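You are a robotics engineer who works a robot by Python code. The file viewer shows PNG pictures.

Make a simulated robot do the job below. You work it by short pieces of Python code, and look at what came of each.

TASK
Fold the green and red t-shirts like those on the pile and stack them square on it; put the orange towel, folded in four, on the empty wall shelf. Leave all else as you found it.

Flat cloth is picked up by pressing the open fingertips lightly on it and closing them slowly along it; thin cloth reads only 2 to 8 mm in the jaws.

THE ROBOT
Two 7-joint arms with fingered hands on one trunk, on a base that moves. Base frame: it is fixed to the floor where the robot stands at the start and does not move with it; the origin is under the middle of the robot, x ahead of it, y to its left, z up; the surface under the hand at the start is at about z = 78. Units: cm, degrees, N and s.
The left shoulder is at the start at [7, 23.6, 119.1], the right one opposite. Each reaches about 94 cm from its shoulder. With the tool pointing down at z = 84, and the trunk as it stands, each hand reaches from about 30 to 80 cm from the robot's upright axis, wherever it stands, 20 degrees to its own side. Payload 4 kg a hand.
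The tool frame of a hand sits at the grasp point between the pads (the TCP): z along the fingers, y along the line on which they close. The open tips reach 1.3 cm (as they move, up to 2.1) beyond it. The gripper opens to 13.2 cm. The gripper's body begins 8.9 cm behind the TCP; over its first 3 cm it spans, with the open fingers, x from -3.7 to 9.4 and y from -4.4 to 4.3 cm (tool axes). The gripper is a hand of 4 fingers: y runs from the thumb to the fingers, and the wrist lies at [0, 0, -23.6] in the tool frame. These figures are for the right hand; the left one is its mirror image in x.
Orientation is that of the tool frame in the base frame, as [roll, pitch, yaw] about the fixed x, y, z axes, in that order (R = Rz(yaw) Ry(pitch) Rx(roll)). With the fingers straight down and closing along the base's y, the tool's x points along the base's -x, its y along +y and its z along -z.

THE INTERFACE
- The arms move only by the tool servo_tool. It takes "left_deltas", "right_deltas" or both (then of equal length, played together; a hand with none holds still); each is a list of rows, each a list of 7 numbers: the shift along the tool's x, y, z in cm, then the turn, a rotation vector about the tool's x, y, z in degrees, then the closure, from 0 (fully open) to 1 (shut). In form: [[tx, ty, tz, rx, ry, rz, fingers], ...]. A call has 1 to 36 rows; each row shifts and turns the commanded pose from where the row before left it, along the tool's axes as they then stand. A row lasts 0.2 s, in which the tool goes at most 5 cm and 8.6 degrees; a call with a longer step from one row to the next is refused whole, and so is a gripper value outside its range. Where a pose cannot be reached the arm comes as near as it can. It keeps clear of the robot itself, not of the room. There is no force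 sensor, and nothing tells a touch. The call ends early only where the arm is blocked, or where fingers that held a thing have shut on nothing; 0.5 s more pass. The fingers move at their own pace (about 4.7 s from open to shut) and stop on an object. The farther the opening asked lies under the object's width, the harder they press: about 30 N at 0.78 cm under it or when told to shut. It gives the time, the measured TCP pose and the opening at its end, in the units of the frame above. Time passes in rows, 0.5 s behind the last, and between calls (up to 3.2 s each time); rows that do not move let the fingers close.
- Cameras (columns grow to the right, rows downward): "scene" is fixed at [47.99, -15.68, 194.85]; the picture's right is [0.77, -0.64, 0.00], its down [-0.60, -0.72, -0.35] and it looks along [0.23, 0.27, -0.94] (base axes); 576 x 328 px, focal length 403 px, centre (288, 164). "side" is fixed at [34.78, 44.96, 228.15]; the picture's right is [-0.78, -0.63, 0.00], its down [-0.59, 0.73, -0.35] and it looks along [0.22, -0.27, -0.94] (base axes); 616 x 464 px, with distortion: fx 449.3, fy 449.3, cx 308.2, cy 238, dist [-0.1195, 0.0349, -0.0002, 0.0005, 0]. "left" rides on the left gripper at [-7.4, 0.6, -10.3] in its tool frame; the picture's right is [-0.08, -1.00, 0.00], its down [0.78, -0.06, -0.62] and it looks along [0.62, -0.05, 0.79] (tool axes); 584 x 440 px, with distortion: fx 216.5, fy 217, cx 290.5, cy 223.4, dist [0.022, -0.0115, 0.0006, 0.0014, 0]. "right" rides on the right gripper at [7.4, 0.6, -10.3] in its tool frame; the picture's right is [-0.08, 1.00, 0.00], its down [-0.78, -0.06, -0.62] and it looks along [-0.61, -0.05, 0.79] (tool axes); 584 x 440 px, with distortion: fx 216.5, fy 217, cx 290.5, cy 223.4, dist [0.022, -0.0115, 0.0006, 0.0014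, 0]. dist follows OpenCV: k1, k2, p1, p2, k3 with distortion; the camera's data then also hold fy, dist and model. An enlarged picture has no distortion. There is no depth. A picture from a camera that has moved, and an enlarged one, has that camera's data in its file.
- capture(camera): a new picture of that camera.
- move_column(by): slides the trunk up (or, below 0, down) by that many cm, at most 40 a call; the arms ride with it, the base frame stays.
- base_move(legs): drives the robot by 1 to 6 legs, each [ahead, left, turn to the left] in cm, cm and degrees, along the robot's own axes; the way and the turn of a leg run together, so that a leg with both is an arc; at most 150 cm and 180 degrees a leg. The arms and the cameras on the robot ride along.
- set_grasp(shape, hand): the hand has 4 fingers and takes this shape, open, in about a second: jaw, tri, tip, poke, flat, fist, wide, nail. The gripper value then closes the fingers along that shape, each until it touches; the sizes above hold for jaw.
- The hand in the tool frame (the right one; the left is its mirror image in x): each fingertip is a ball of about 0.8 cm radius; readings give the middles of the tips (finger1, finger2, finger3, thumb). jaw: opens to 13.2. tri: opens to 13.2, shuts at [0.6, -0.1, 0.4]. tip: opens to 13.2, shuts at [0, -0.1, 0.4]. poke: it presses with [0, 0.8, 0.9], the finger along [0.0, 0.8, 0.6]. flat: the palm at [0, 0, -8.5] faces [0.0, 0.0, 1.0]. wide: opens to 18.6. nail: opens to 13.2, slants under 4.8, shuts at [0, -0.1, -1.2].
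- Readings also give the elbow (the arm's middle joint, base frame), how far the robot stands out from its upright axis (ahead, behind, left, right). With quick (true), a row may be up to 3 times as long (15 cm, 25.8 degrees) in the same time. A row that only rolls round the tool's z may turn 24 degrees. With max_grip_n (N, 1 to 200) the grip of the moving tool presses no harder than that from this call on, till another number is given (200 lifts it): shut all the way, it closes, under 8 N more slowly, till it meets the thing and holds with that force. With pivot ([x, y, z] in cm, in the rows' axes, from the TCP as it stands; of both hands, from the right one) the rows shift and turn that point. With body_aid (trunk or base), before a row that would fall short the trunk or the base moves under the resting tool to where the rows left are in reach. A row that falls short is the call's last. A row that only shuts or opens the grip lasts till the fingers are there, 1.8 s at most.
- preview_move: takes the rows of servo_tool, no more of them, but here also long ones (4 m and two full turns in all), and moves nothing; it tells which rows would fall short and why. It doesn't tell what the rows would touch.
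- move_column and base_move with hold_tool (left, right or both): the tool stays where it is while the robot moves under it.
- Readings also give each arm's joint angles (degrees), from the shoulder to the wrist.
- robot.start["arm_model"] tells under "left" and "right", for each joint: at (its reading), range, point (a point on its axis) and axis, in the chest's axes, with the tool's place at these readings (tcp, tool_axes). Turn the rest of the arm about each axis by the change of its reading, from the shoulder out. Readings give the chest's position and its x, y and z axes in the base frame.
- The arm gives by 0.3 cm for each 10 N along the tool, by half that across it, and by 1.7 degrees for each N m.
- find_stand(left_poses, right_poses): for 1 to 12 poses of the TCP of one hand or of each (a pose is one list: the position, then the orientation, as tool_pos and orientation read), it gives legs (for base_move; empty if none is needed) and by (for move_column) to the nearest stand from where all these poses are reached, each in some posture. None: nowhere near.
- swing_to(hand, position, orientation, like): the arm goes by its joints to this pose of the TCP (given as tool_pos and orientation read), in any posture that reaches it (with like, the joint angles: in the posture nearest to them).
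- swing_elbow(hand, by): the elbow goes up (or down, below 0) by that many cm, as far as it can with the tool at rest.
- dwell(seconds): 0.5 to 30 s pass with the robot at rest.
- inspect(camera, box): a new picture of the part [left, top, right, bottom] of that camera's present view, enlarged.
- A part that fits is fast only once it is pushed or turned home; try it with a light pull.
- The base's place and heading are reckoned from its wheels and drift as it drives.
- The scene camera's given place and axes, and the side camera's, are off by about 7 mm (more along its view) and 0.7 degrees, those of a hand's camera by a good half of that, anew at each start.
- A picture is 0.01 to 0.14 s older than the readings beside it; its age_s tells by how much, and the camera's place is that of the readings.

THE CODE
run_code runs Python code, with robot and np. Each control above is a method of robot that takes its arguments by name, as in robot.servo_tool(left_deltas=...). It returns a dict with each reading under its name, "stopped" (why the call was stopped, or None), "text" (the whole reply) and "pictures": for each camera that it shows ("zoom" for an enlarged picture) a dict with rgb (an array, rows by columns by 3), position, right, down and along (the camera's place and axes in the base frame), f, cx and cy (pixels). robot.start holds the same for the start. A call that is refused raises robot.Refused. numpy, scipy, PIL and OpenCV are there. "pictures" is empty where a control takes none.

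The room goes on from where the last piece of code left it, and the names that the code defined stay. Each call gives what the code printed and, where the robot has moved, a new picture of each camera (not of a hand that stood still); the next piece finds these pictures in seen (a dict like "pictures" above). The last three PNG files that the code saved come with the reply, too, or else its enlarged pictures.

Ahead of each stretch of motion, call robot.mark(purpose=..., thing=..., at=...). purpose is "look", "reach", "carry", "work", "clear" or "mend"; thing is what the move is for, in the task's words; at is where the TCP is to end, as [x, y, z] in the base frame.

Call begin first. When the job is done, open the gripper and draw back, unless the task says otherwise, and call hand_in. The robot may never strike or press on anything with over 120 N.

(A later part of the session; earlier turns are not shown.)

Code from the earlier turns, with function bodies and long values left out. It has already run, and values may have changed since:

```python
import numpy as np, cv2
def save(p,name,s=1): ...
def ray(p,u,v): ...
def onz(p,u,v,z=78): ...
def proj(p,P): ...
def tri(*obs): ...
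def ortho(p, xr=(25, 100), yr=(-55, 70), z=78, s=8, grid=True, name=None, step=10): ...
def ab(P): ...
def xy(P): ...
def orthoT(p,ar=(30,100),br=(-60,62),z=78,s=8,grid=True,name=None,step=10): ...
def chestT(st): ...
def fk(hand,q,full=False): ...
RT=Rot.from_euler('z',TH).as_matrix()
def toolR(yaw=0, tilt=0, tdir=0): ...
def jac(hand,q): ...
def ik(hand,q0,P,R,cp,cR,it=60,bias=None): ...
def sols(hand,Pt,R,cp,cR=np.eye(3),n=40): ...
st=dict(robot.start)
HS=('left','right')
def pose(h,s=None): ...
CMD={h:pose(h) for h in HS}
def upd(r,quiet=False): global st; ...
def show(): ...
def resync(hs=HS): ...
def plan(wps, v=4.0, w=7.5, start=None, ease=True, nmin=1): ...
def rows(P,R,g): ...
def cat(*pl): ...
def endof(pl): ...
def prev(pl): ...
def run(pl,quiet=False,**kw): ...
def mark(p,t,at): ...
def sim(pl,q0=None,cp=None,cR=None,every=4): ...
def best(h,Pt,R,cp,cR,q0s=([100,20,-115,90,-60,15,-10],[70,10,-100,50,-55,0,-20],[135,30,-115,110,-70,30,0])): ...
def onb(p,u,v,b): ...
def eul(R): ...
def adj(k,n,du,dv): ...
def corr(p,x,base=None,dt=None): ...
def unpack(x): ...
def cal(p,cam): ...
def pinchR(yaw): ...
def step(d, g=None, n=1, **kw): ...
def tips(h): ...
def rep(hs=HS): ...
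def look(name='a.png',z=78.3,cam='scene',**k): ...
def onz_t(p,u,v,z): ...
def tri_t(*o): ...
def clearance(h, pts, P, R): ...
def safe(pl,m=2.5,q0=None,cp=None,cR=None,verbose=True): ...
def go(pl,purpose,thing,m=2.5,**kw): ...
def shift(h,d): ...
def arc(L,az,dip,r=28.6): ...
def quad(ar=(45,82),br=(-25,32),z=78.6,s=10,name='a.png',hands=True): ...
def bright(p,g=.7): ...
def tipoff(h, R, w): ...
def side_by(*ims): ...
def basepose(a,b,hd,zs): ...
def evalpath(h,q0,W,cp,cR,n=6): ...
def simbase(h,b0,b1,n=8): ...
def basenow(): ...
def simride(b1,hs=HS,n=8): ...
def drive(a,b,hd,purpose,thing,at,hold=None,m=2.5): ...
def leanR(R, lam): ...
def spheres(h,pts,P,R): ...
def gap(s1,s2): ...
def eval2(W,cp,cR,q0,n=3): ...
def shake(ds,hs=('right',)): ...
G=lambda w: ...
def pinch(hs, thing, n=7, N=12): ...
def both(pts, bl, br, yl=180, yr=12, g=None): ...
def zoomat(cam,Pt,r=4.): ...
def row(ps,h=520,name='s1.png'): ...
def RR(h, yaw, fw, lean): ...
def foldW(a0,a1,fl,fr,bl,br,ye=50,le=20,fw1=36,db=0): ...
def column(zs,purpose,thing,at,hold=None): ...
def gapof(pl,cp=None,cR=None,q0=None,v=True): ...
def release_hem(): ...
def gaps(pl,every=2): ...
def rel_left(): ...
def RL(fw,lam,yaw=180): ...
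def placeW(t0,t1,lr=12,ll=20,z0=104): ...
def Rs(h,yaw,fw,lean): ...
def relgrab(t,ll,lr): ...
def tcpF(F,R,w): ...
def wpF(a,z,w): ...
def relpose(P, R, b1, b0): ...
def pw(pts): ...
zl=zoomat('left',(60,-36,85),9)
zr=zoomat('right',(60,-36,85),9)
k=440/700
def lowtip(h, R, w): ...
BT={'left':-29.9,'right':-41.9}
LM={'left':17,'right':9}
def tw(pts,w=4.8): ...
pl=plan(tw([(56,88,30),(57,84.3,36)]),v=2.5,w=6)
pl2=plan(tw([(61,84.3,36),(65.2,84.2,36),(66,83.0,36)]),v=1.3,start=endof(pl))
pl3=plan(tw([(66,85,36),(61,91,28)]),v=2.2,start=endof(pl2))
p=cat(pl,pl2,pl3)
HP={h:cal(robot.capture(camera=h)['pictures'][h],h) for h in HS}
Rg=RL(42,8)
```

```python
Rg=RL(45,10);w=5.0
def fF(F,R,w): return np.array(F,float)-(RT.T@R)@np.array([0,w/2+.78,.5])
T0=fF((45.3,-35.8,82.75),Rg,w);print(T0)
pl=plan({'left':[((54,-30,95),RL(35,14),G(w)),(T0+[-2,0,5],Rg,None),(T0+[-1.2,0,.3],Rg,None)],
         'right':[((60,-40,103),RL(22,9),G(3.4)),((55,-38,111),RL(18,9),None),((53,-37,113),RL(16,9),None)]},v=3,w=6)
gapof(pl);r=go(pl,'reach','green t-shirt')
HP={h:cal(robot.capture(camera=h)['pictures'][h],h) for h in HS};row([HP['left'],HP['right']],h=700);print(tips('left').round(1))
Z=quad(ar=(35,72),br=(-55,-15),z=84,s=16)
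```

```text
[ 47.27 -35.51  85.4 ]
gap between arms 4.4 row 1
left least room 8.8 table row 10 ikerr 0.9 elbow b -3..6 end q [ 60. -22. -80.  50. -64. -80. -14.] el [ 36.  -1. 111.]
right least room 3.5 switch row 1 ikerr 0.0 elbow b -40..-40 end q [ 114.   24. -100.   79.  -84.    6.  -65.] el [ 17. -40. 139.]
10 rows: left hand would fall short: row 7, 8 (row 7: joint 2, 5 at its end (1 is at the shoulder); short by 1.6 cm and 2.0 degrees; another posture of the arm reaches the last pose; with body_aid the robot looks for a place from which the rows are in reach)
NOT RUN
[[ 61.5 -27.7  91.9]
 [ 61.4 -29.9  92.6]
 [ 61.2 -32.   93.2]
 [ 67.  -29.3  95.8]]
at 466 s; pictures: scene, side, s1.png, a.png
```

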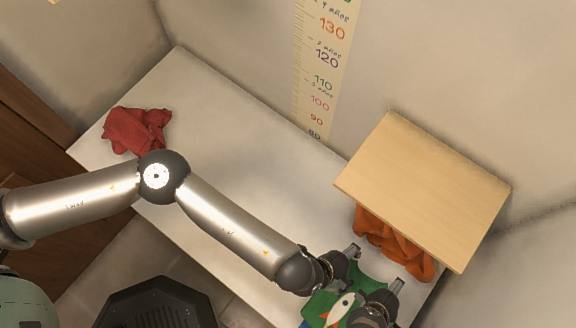

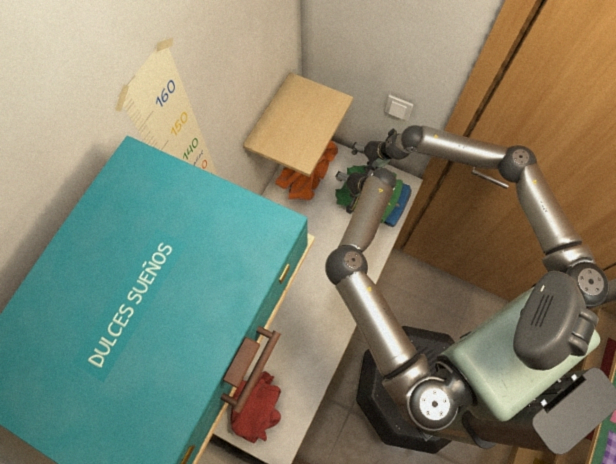

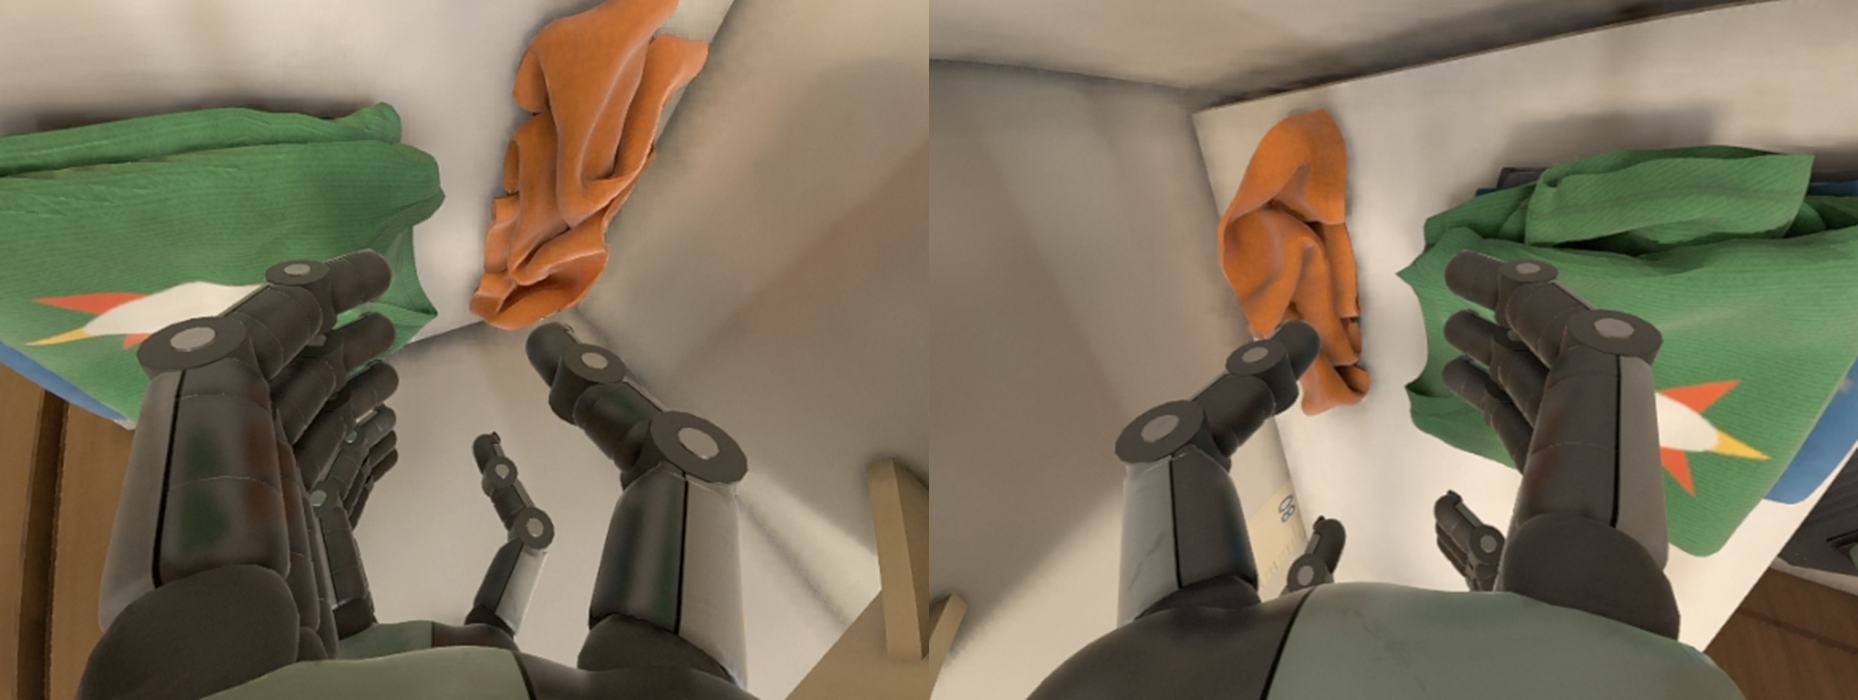

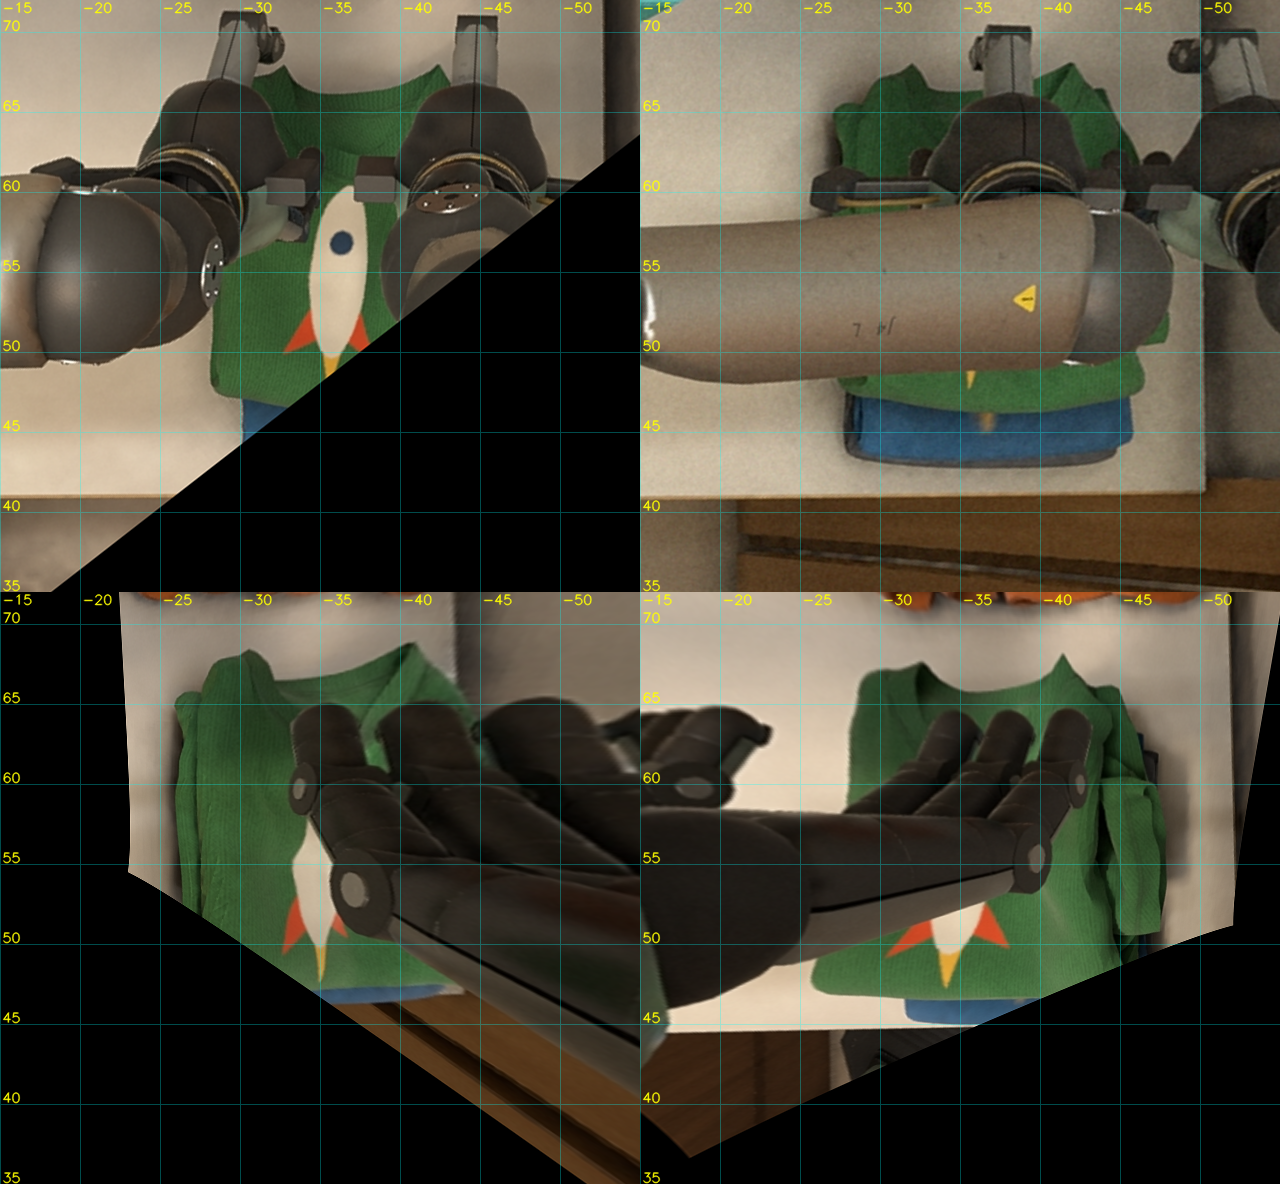

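```python
def mk(y,t):
    Rg=toolR(180+y,t,y);T0=fF((45.0,-35.8,82.6),Rg,w)
    pl=plan({'left':[((54,-30,95),toolR(180+y/2,33,-22),G(w)),(T0+[-2,.7,5],Rg,None),(T0+[-1.2,.4,.3],Rg,None)],
         'right':[((60,-40,103),RL(22,11),G(3.4)),((55,-38,111),RL(18,9),None),((53,-37,113),RL(16,9),None)]},v=3,w=6)
    pl2=plan({'left':[(T0+[-4.5,0,2],Rg,None),(T0+[-8,1,1],Rg,None)],'right':[(None,None,None)]*2},start=endof(pl))
    return pl,cat(pl,pl2),Rg,T0
for y,t in ((-15,38),(-22,42),(-28,45)):
    pl,p,Rg,T0=mk(y,t);print(y,t);gapof(p);safe(p);prev(p)
```

```text
-15 38
gap between arms 4.3 row 2
left least room 9.1 table row 10 ikerr 0.0 elbow b -3..6 end q [ 49. -23. -65.  58. -63. -93. -38.] el [ 33.  -0. 107.]
right least room 3.5 switch row 1 ikerr 0.0 elbow b -40..-40 end q [ 114.   24. -100.   79.  -84.    6.  -65.] el [ 17. -40. 139.]
13 rows: left hand would fall short: row 8, 9, 11 (row 8: the arm would meet the robot's body; short by 1.4 cm and 2.0 degrees; the last pose is in reach with the trunk moved by -15.0 cm; with body_aid the robot looks for a place from which the rows are in reach)
-22 42
gap between arms 4.3 row 2
left least room 8.9 table row 10 ikerr 0.0 elbow b -4..6 end q [ 58. -23. -79.  58. -78. -79. -18.] el [ 35.  -1. 110.]
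right least room 3.5 switch row 1 ikerr 0.0 elbow b -40..-40 end q [ 114.   24. -100.   79.  -84.    6.  -65.] el [ 17. -40. 139.]
13 rows: left hand would fall short: row 11 (row 11: the arm would meet the robot's body; short by 2.5 cm and 0.0 degrees; another posture of the arm reaches the last pose; with body_aid the robot looks for a place from which the rows are in reach)
-28 45
gap between arms 4.2 row 2
left least room 8.7 table row 10 ikerr 0.0 elbow b -4..6 end q [ 70. -23. -97.  63. -79. -62.  -5.] el [ 37.  -3. 115.]
right least room 3.5 switch row 1 ikerr 0.0 elbow b -40..-40 end q [ 114.   24. -100.   79.  -84.    6.  -65.] el [ 17. -40. 139.]
13 rows: left hand would fall short: row 12 (row 12: the arm would meet the robot's body; short by 0.7 cm and 0.0 degrees; another posture of the arm reaches the last pose; with body_aid the robot looks for a place from which the rows are in reach)
at 466 s; pictures: scene, side
```

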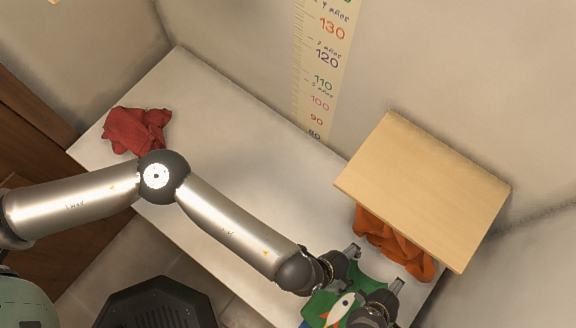

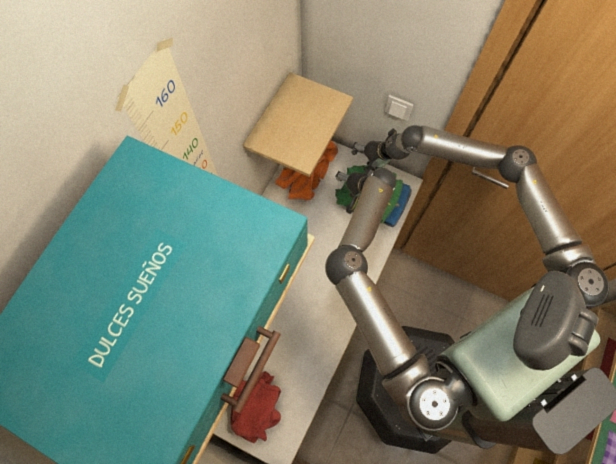

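```python
ok=drive(-10.5,12.5,-29,'reach','green t-shirt',(51,-38,94))
if ok:
    Rg=RL(45,7);T0=fF((45.0,-37.2,82.6),Rg,w);print(T0)
    pl=plan({'left':[((50,-16,98),RL(25,12),G(3.4)),((48,-6,99),RL(22,6),None)],'right':[(T0+[-1.5,0,5],RL(40,8),G(w)),(T0+[-1.5,0,.6],Rg,None)]},v=3,w=6)
    gapof(pl);r=go(pl,'reach','green t-shirt')
    HP={h:cal(robot.capture(camera=h)['pictures'][h],h) for h in HS};row([HP['left'],HP['right']],h=700);print(tips('right').round(1))
    Z=quad(ar=(35,72),br=(-55,-15),z=84,s=16)
```

```text
left riding: room 10.6 wallshelf tcp [ 51.4 -25.6  95.1]
right riding: room 3.6 switch tcp [ 51.  -37.9  94.7]
base [-10.79  12.67 -29.2  126.15]
[ 46.97 -37.    85.26]
gap between arms 5.7 row 1
left least room 19.4 table row 1 ikerr 0.0 elbow b 11..24 end q [ 103.   26. -103.  102.  -80.  -13.   15.] el [ 41.  24. 133.]
right least room 5.6 lever row 8 ikerr 0.0 elbow b -43..-38 end q [  80.   40. -108.   87.  -21.  -24.  -84.] el [ -1. -43. 120.]
8 rows: every row is in reach
left P [47.98 -5.85 99.04] cmd [48. -6. 99.] z [ 0.38 -0.1  -0.92] y [-0.93 -0.02 -0.38] w 3.47 q [ 111.   23. -114.  104.  -72.   -8.   19.] el [ 40.  24. 137.]
right P [ 45.43 -36.91  85.85] cmd [ 45.47 -37.    85.86] z [ 0.71 -0.11 -0.7 ] y [-0.71 -0.05 -0.71] w 5.01 q [  80.   40. -108.   88.  -21.  -24.  -85.] el [ -1. -43. 120.]
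t 469.6 chest [-12.29, 9.9, 126.09] base [-13.16, 10.17, -17.3] out [77.0, 29.0, 42.0, 52.0]
[[ 43.3 -39.4  83.5]
 [ 43.4 -37.2  83.2]
 [ 43.5 -34.8  82.9]
 [ 48.  -36.9  88. ]]
at 470 s; pictures: scene, right, left, side, s1.png, a.png
```

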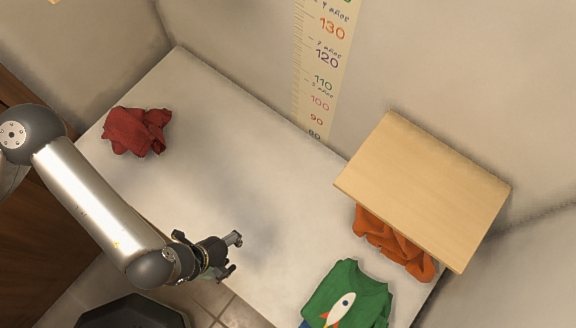

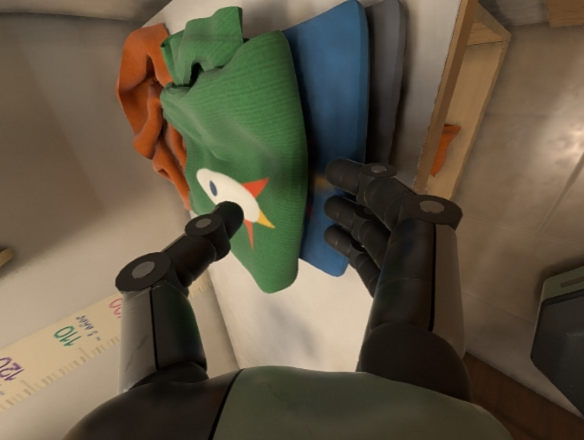

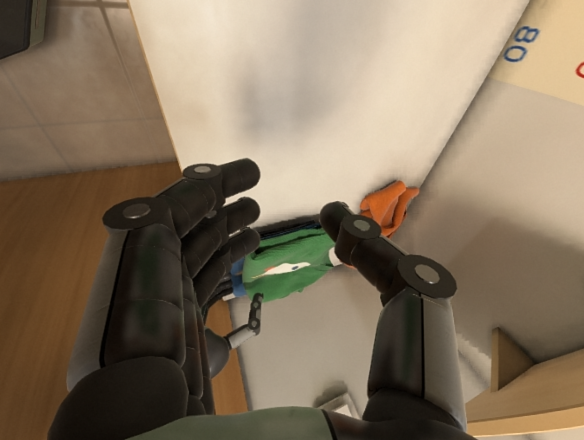

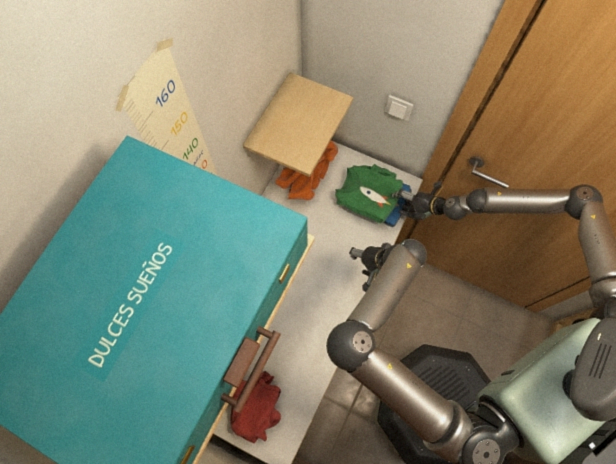

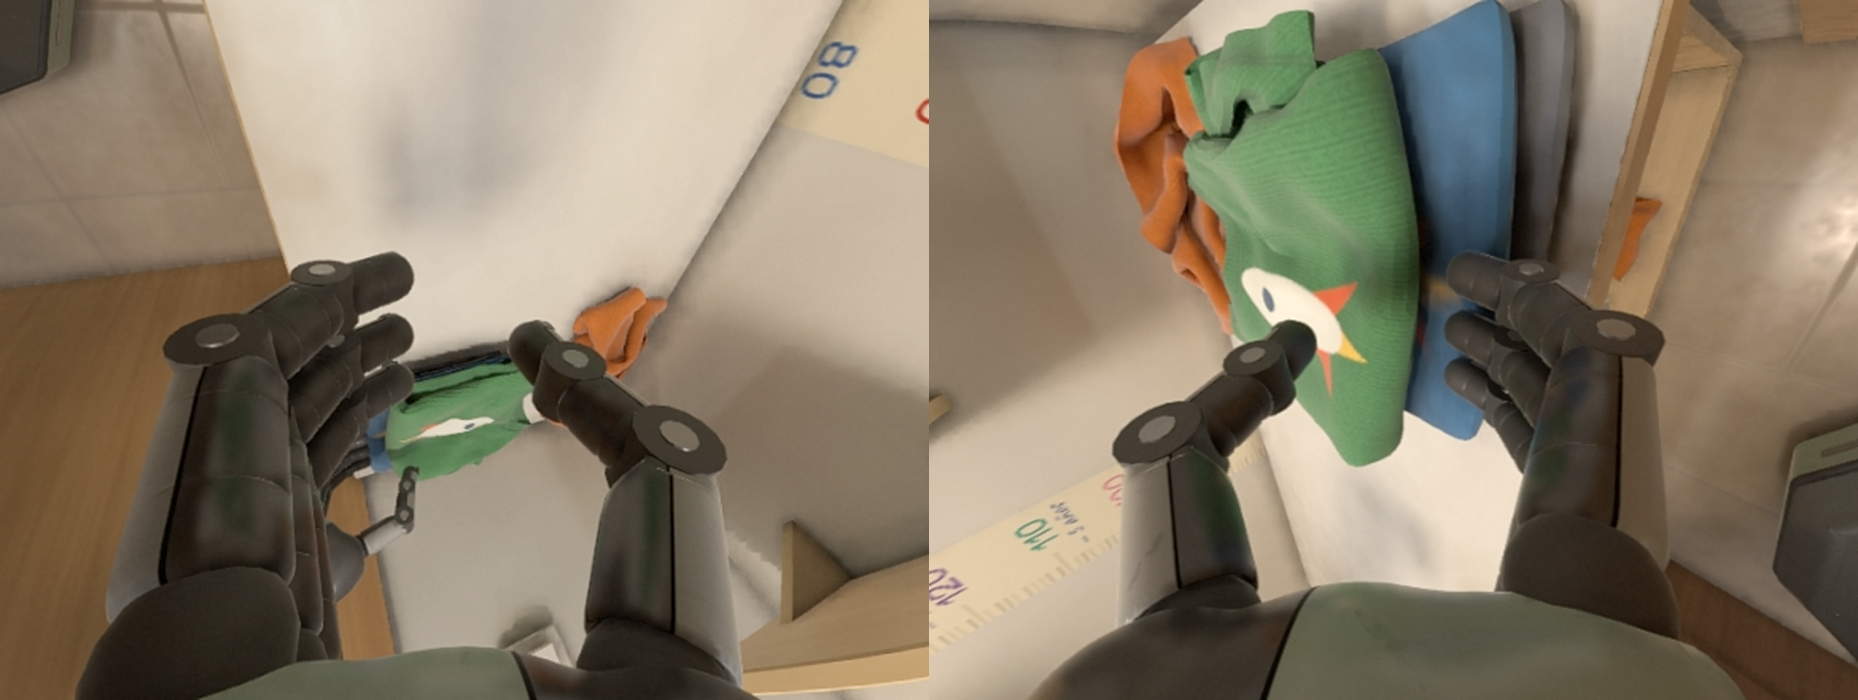

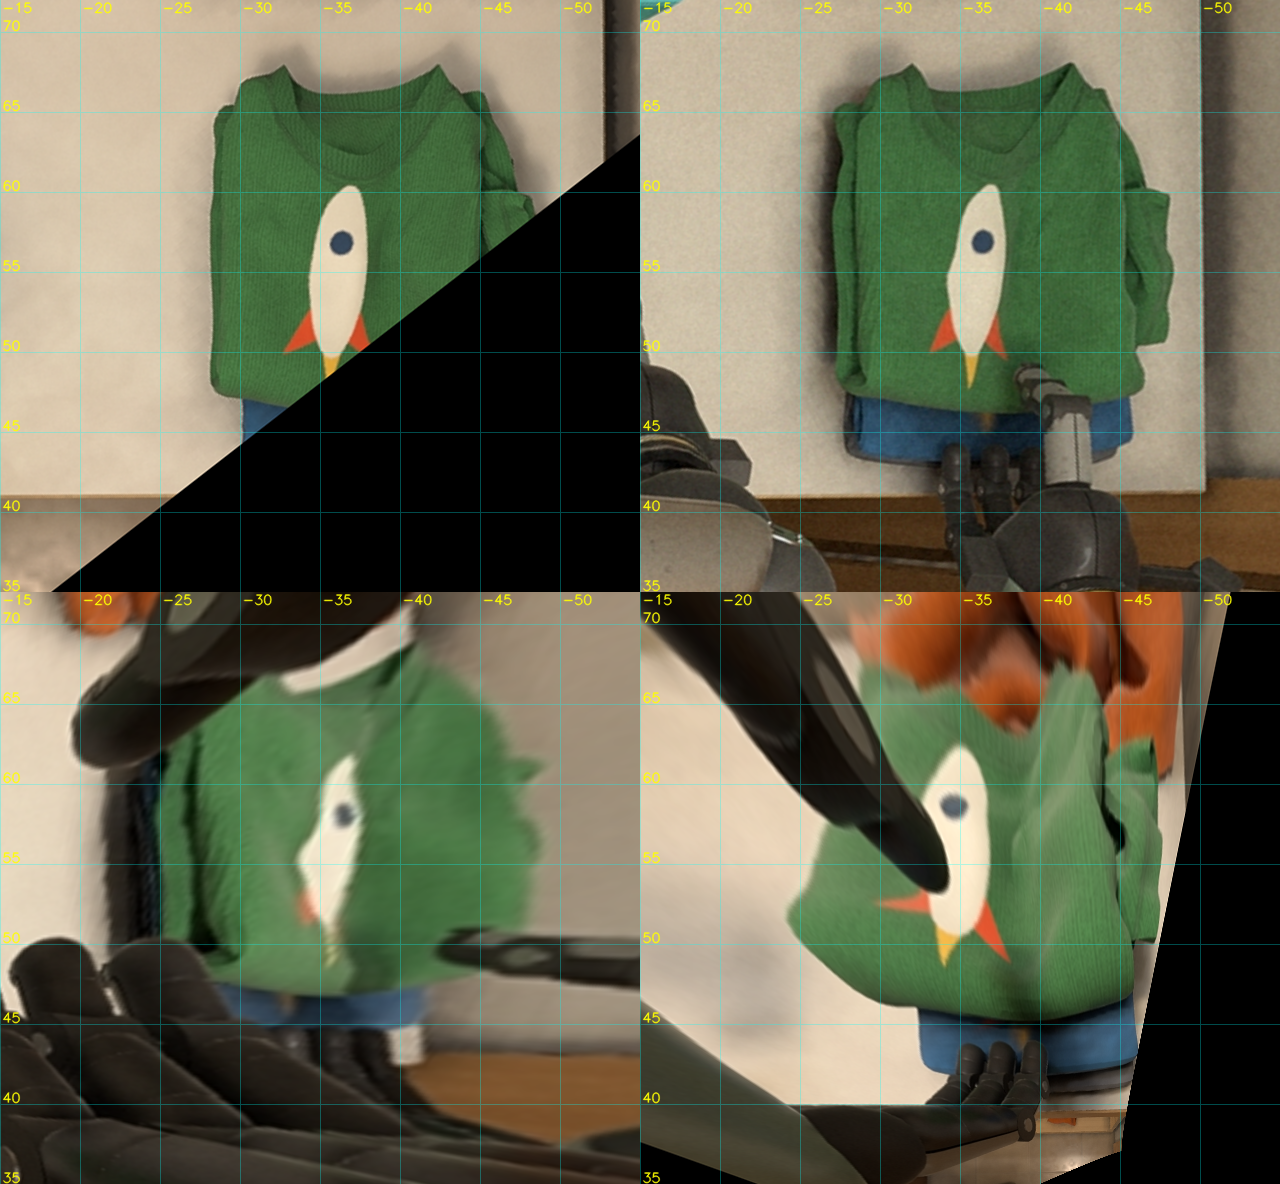

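```python
show()
Z=quad((36,74),(-54,-20),z=84,s=14)
print(tips('right').round(2))
row([robot.capture(camera='right')['pictures']['right'],robot.capture(camera='left')['pictures']['left']],h=600)
```

```text
left P [47.98 -5.85 99.04] cmd [48. -6. 99.] z [ 0.38 -0.1  -0.92] y [-0.93 -0.02 -0.38] w 3.47 q [ 111.   23. -114.  104.  -72.   -8.   19.] el [ 40.  24. 137.]
right P [ 45.43 -36.91  85.85] cmd [ 45.47 -37.    85.86] z [ 0.71 -0.11 -0.7 ] y [-0.71 -0.05 -0.71] w 5.01 q [  80.   40. -108.   88.  -21.  -24.  -85.] el [ -1. -43. 120.]
t 469.6 chest [-12.29, 9.9, 126.09] base [-13.16, 10.17, -17.3] out [77.0, 29.0, 42.0, 52.0]
[[ 43.31 -39.4   83.48]
 [ 43.39 -37.16  83.19]
 [ 43.53 -34.76  82.94]
 [ 48.04 -36.85  88.04]]
at 470 s; pictures: a.png, s1.png
```

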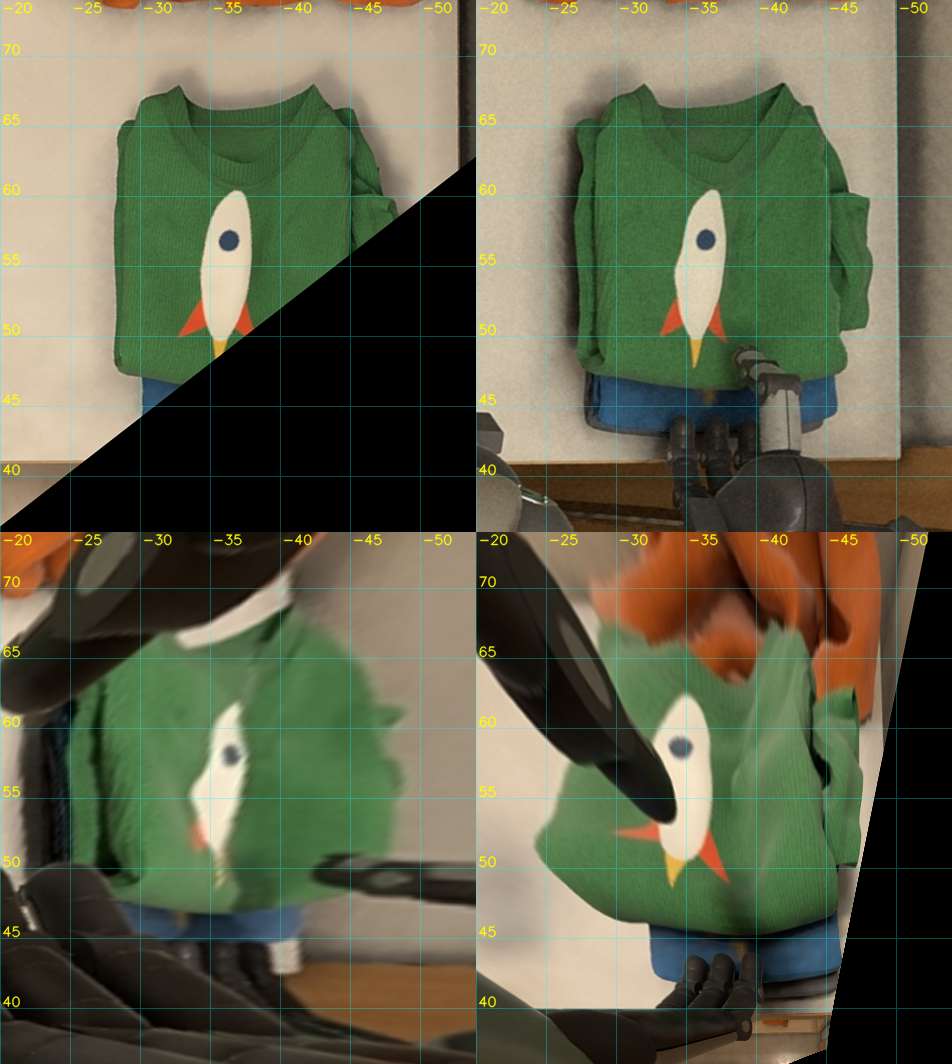

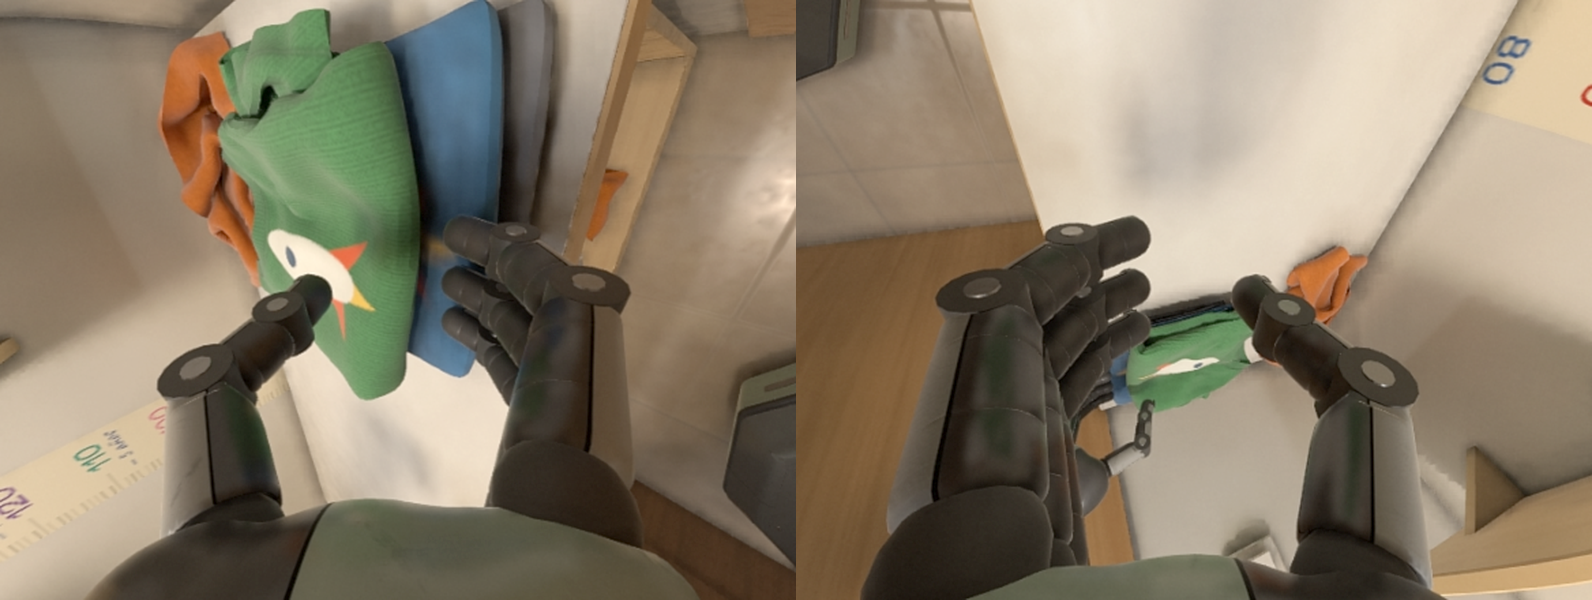

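```python
F1=np.array([46.5,-37.2,82.55]);w=5
Ta=tcpF([44.3,-37.2,82.6],Rg,w);Tb=tcpF(F1,Rg,w)
pl=plan({'right':[(Ta,Rg,G(w)),(Tb,Rg,G(w))]},v=1.2)
go(pl,'reach','green t-shirt')
print(tips('right').round(2))
p1=robot.capture(camera='right')['pictures']['right']
row([p1,zoomat('left',[47,-35,83],8)],h=600)
```

```text
right least room 5.5 lever row 1 ikerr 0.0 elbow b -43..-41 end q [  79.   35. -107.   79.  -21.  -21.  -84.] el [  2. -41. 119.]
4 rows: every row is in reach
left P [47.96 -5.88 99.06] cmd [48. -6. 99.] z [ 0.38 -0.1  -0.92] y [-0.93 -0.02 -0.38] w 3.47 q [ 111.   23. -114.  104.  -72.   -8.   18.] el [ 40.  24. 137.]
right P [ 48.46 -36.91  85.4 ] cmd [ 48.47 -37.    85.21] z [ 0.7 -0.1 -0.7] y [-0.71 -0.05 -0.7 ] w 4.97 q [  79.   36. -107.   80.  -22.  -21.  -85.] el [  1. -41. 120.]
t 470.8 chest [-12.33, 9.91, 126.09] base [-13.16, 10.17, -17.3] out [79.0, 29.0, 42.0, 49.0]
[[ 46.34 -39.39  83.03]
 [ 46.42 -37.14  82.74]
 [ 46.66 -34.84  82.65]
 [ 51.09 -36.85  87.58]]
at 471 s; pictures: scene, right, side, s1.png
```

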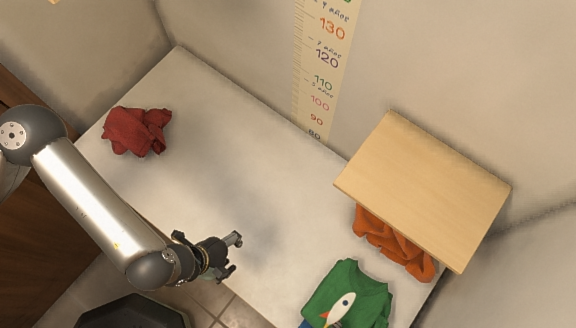

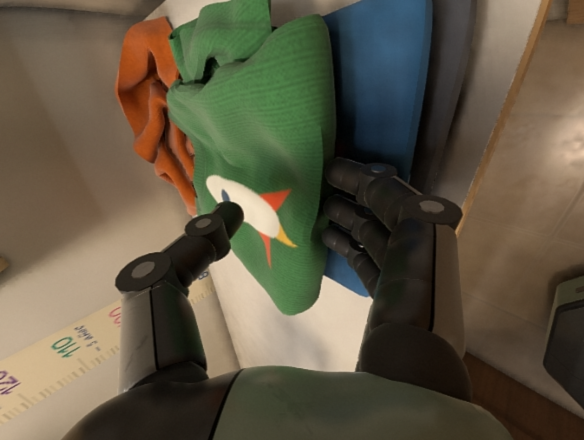

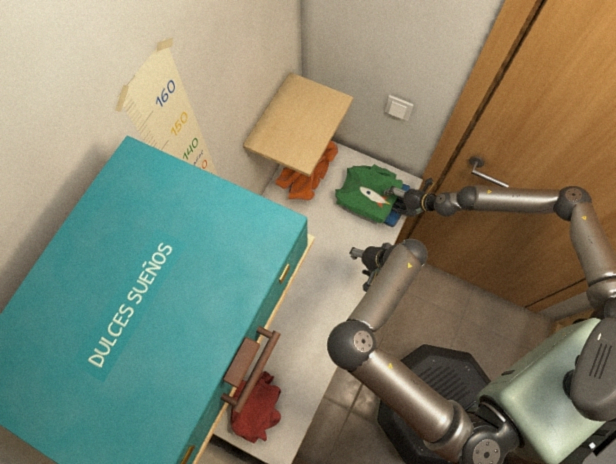

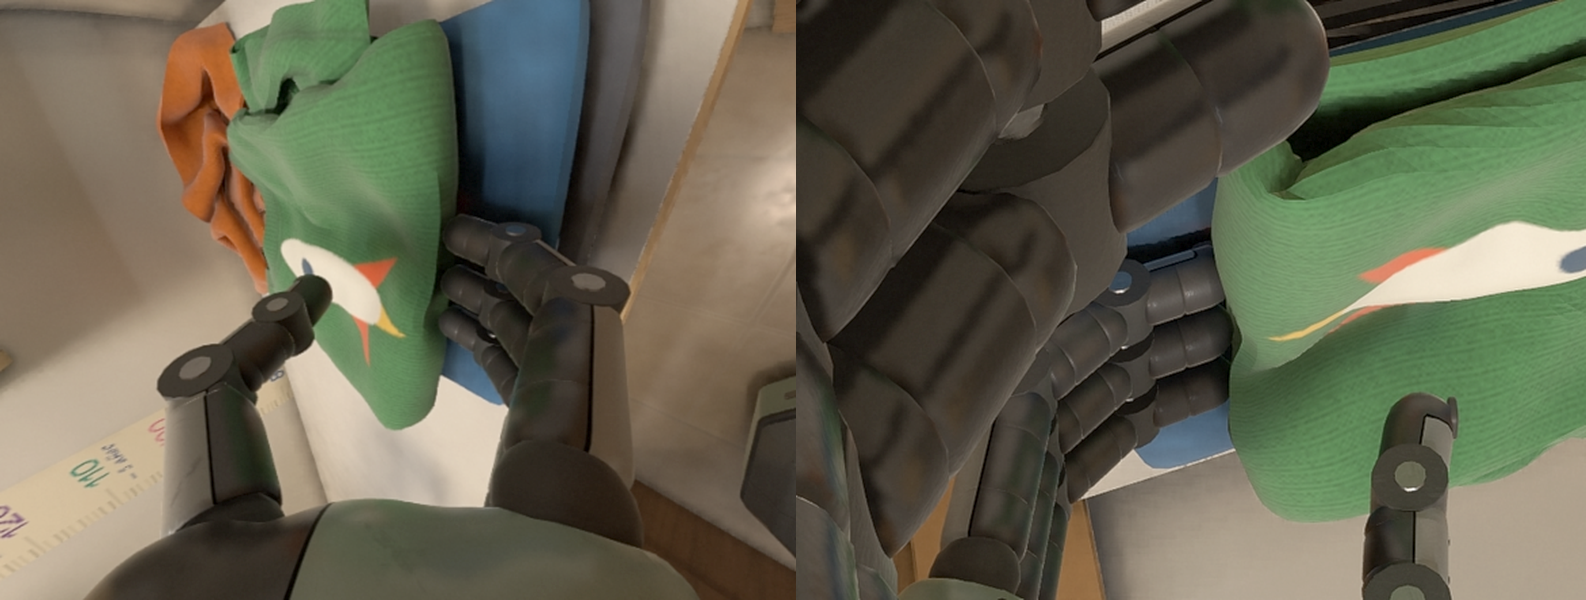

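```python
sh=tcpF(F1+[0.3,0,0.3],Rg,0.3)-CMD['right'][0];print(sh)
pinch({'right':sh},'green t-shirt',n=8,N=12)
print(tips('right').round(2))
p1=robot.capture(camera='right')['pictures']['right']
row([p1,zoomat('left',[47,-35,83],8)],h=600)
```

```text
[-1.36 -0.11 -1.36]
right [ 47.06 -36.99  83.94] cmd [ 47.11 -37.1   83.86] ori [-134.9, -6.3, -80.5] w 0.76 tipz [0.3  0.54 0.27 0.13] chest 126.09
[[ 46.72 -39.4   83.54]
 [ 46.73 -37.15  82.86]
 [ 46.97 -34.72  83.11]
 [ 47.6  -36.93  84.28]]
at 474 s; pictures: scene, right, side, s1.png
```

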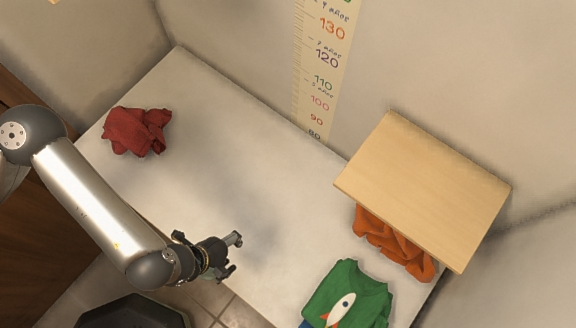

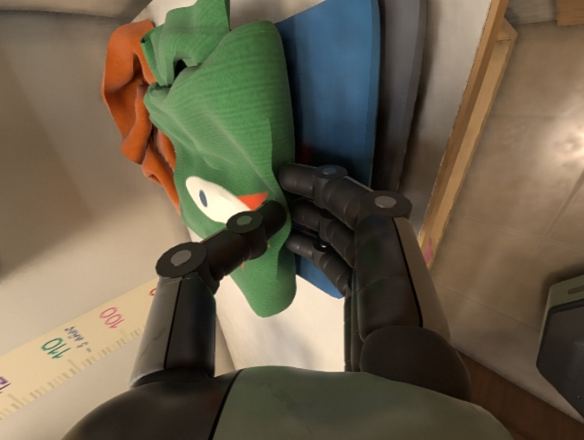

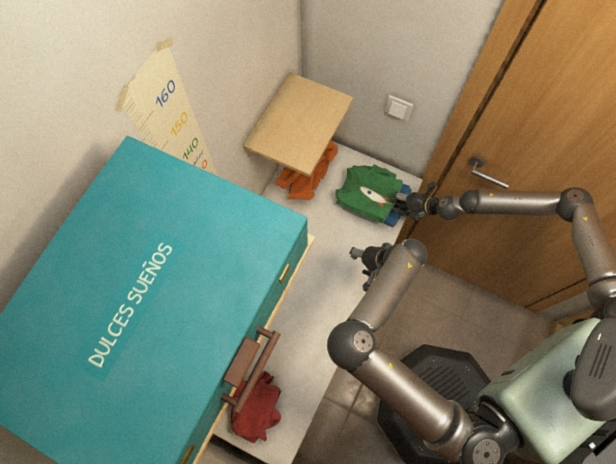

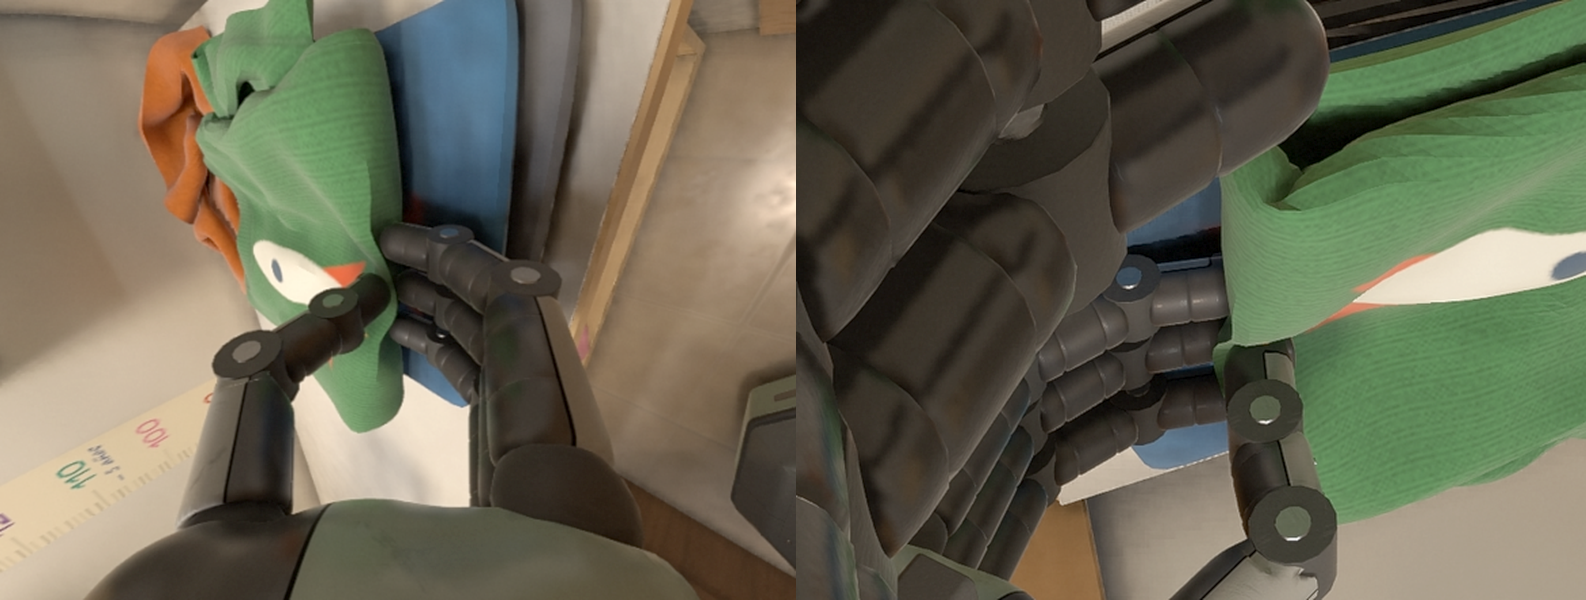

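```python
P0=CMD['right'][0].copy()
pl=plan({'right':[(P0+[-1.0,-.2,1.6],Rg,1.),(P0+[-3.6,-.7,1.6],Rg,1.)]},v=.9)
go(pl,'work','green t-shirt')
Z=quad((36,74),(-54,-20),z=84,s=14,hands=False)
p1=robot.capture(camera='right')['pictures']['right']
row([p1,zoomat('left',[50,-35,83],12)],h=600)
```

```text
right least room 4.6 lever row 7 ikerr 0.0 elbow b -44..-42 end q [  79.   43. -108.   90.  -20.  -24.  -86.] el [ -3. -44. 120.]
7 rows: every row is in reach
left P [48.01 -5.9  99.05] cmd [48. -6. 99.] z [ 0.38 -0.1  -0.92] y [-0.93 -0.02 -0.38] w 3.47 q [ 111.   23. -114.  104.  -72.   -8.   18.] el [ 40.  24. 137.]
right P [ 43.47 -37.7   85.46] cmd [ 43.51 -37.8   85.46] z [ 0.71 -0.11 -0.7 ] y [-0.71 -0.05 -0.71] w 0.51 q [  79.   44. -108.   91.  -20.  -24.  -86.] el [ -3. -43. 120.]
t 475.6 chest [-12.28, 9.88, 126.09] base [-13.16, 10.17, -17.3] out [74.0, 29.0, 42.0, 53.0]
at 477 s; pictures: scene, right, side, a.png, s1.png
```

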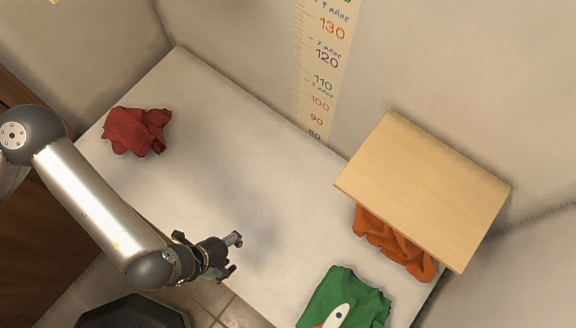

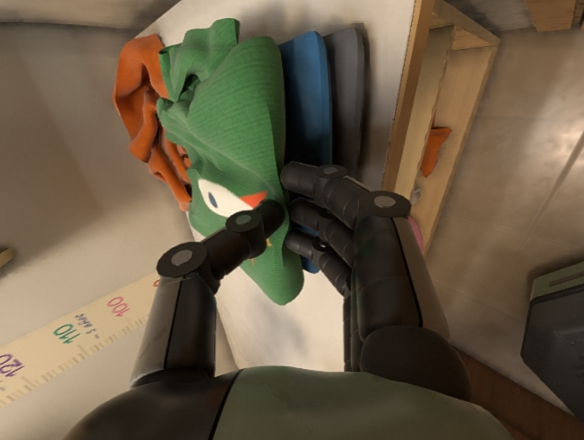

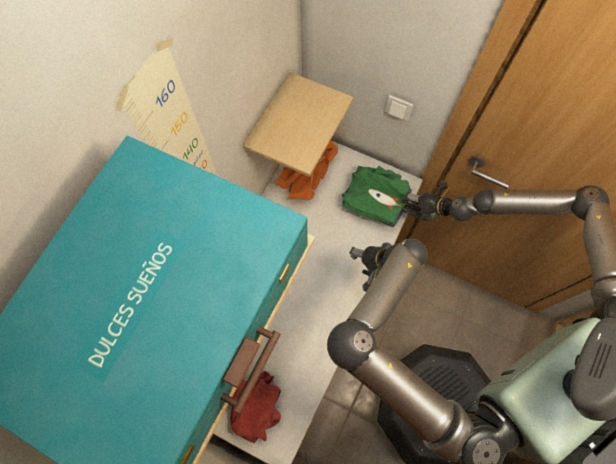

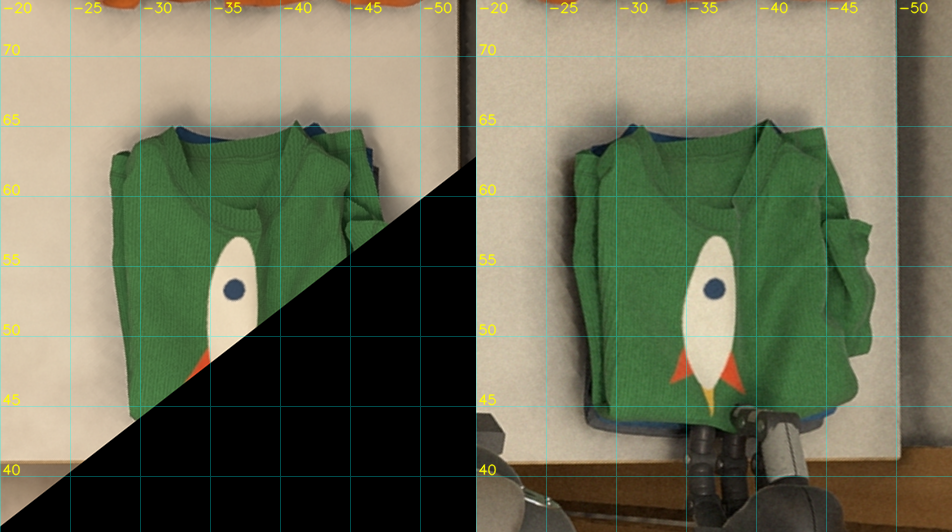

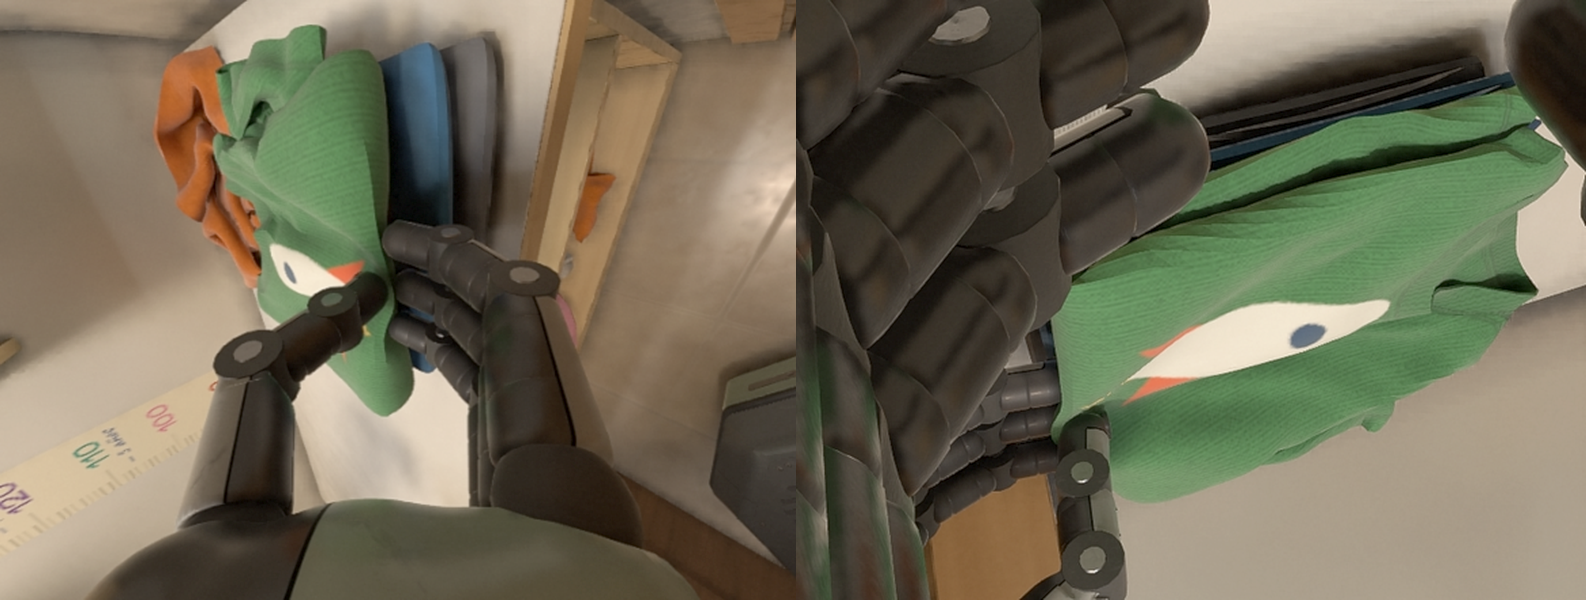

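```python
P0=CMD['right'][0].copy()
mark('clear','green t-shirt',P0+[-4,0,6])
step({'right':[-.3,0,-1.3]},n=2)
yv=(RT.T@Rg)[:,1]
step({'right':-yv*1.3+np.array([-.3,0,0])},g=G(3.2),n=5)
P1=CMD['right'][0].copy()
pl=plan({'right':[(P1+[-2.5,0,.8],Rg,G(3.4)),(P1+[-4,2,6],Rg,G(3.4))]},v=2)
go(pl,'clear','green t-shirt')
Z=quad((36,74),(-54,-20),z=83.5,s=14,hands=False)
p1=robot.capture(camera='right')['pictures']['right']
row([p1,zoomat('left',[50,-35,83],12)],h=600)
```

```text
right least room 3.0 lever row 5 ikerr 0.0 elbow b -45..-44 end q [  85.   50. -107.  104.  -27.  -29.  -80.] el [ -6. -45. 123.]
6 rows: every row is in reach
left P [47.99 -5.9  99.04] cmd [48. -6. 99.] z [ 0.38 -0.1  -0.92] y [-0.93 -0.02 -0.38] w 3.47 q [ 111.   23. -114.  104.  -72.   -8.   18.] el [ 40.  24. 137.]
right P [ 39.83 -35.68  91.08] cmd [ 39.83 -35.74  91.07] z [ 0.71 -0.11 -0.7 ] y [-0.71 -0.05 -0.71] w 3.43 q [  85.   50. -106.  105.  -28.  -29.  -81.] el [ -7. -45. 123.]
t 480.9 chest [-12.31, 9.88, 126.11] base [-13.16, 10.17, -17.3] out [71.0, 29.0, 42.0, 56.0]
at 481 s; pictures: scene, right, side, a.png, s1.png
```

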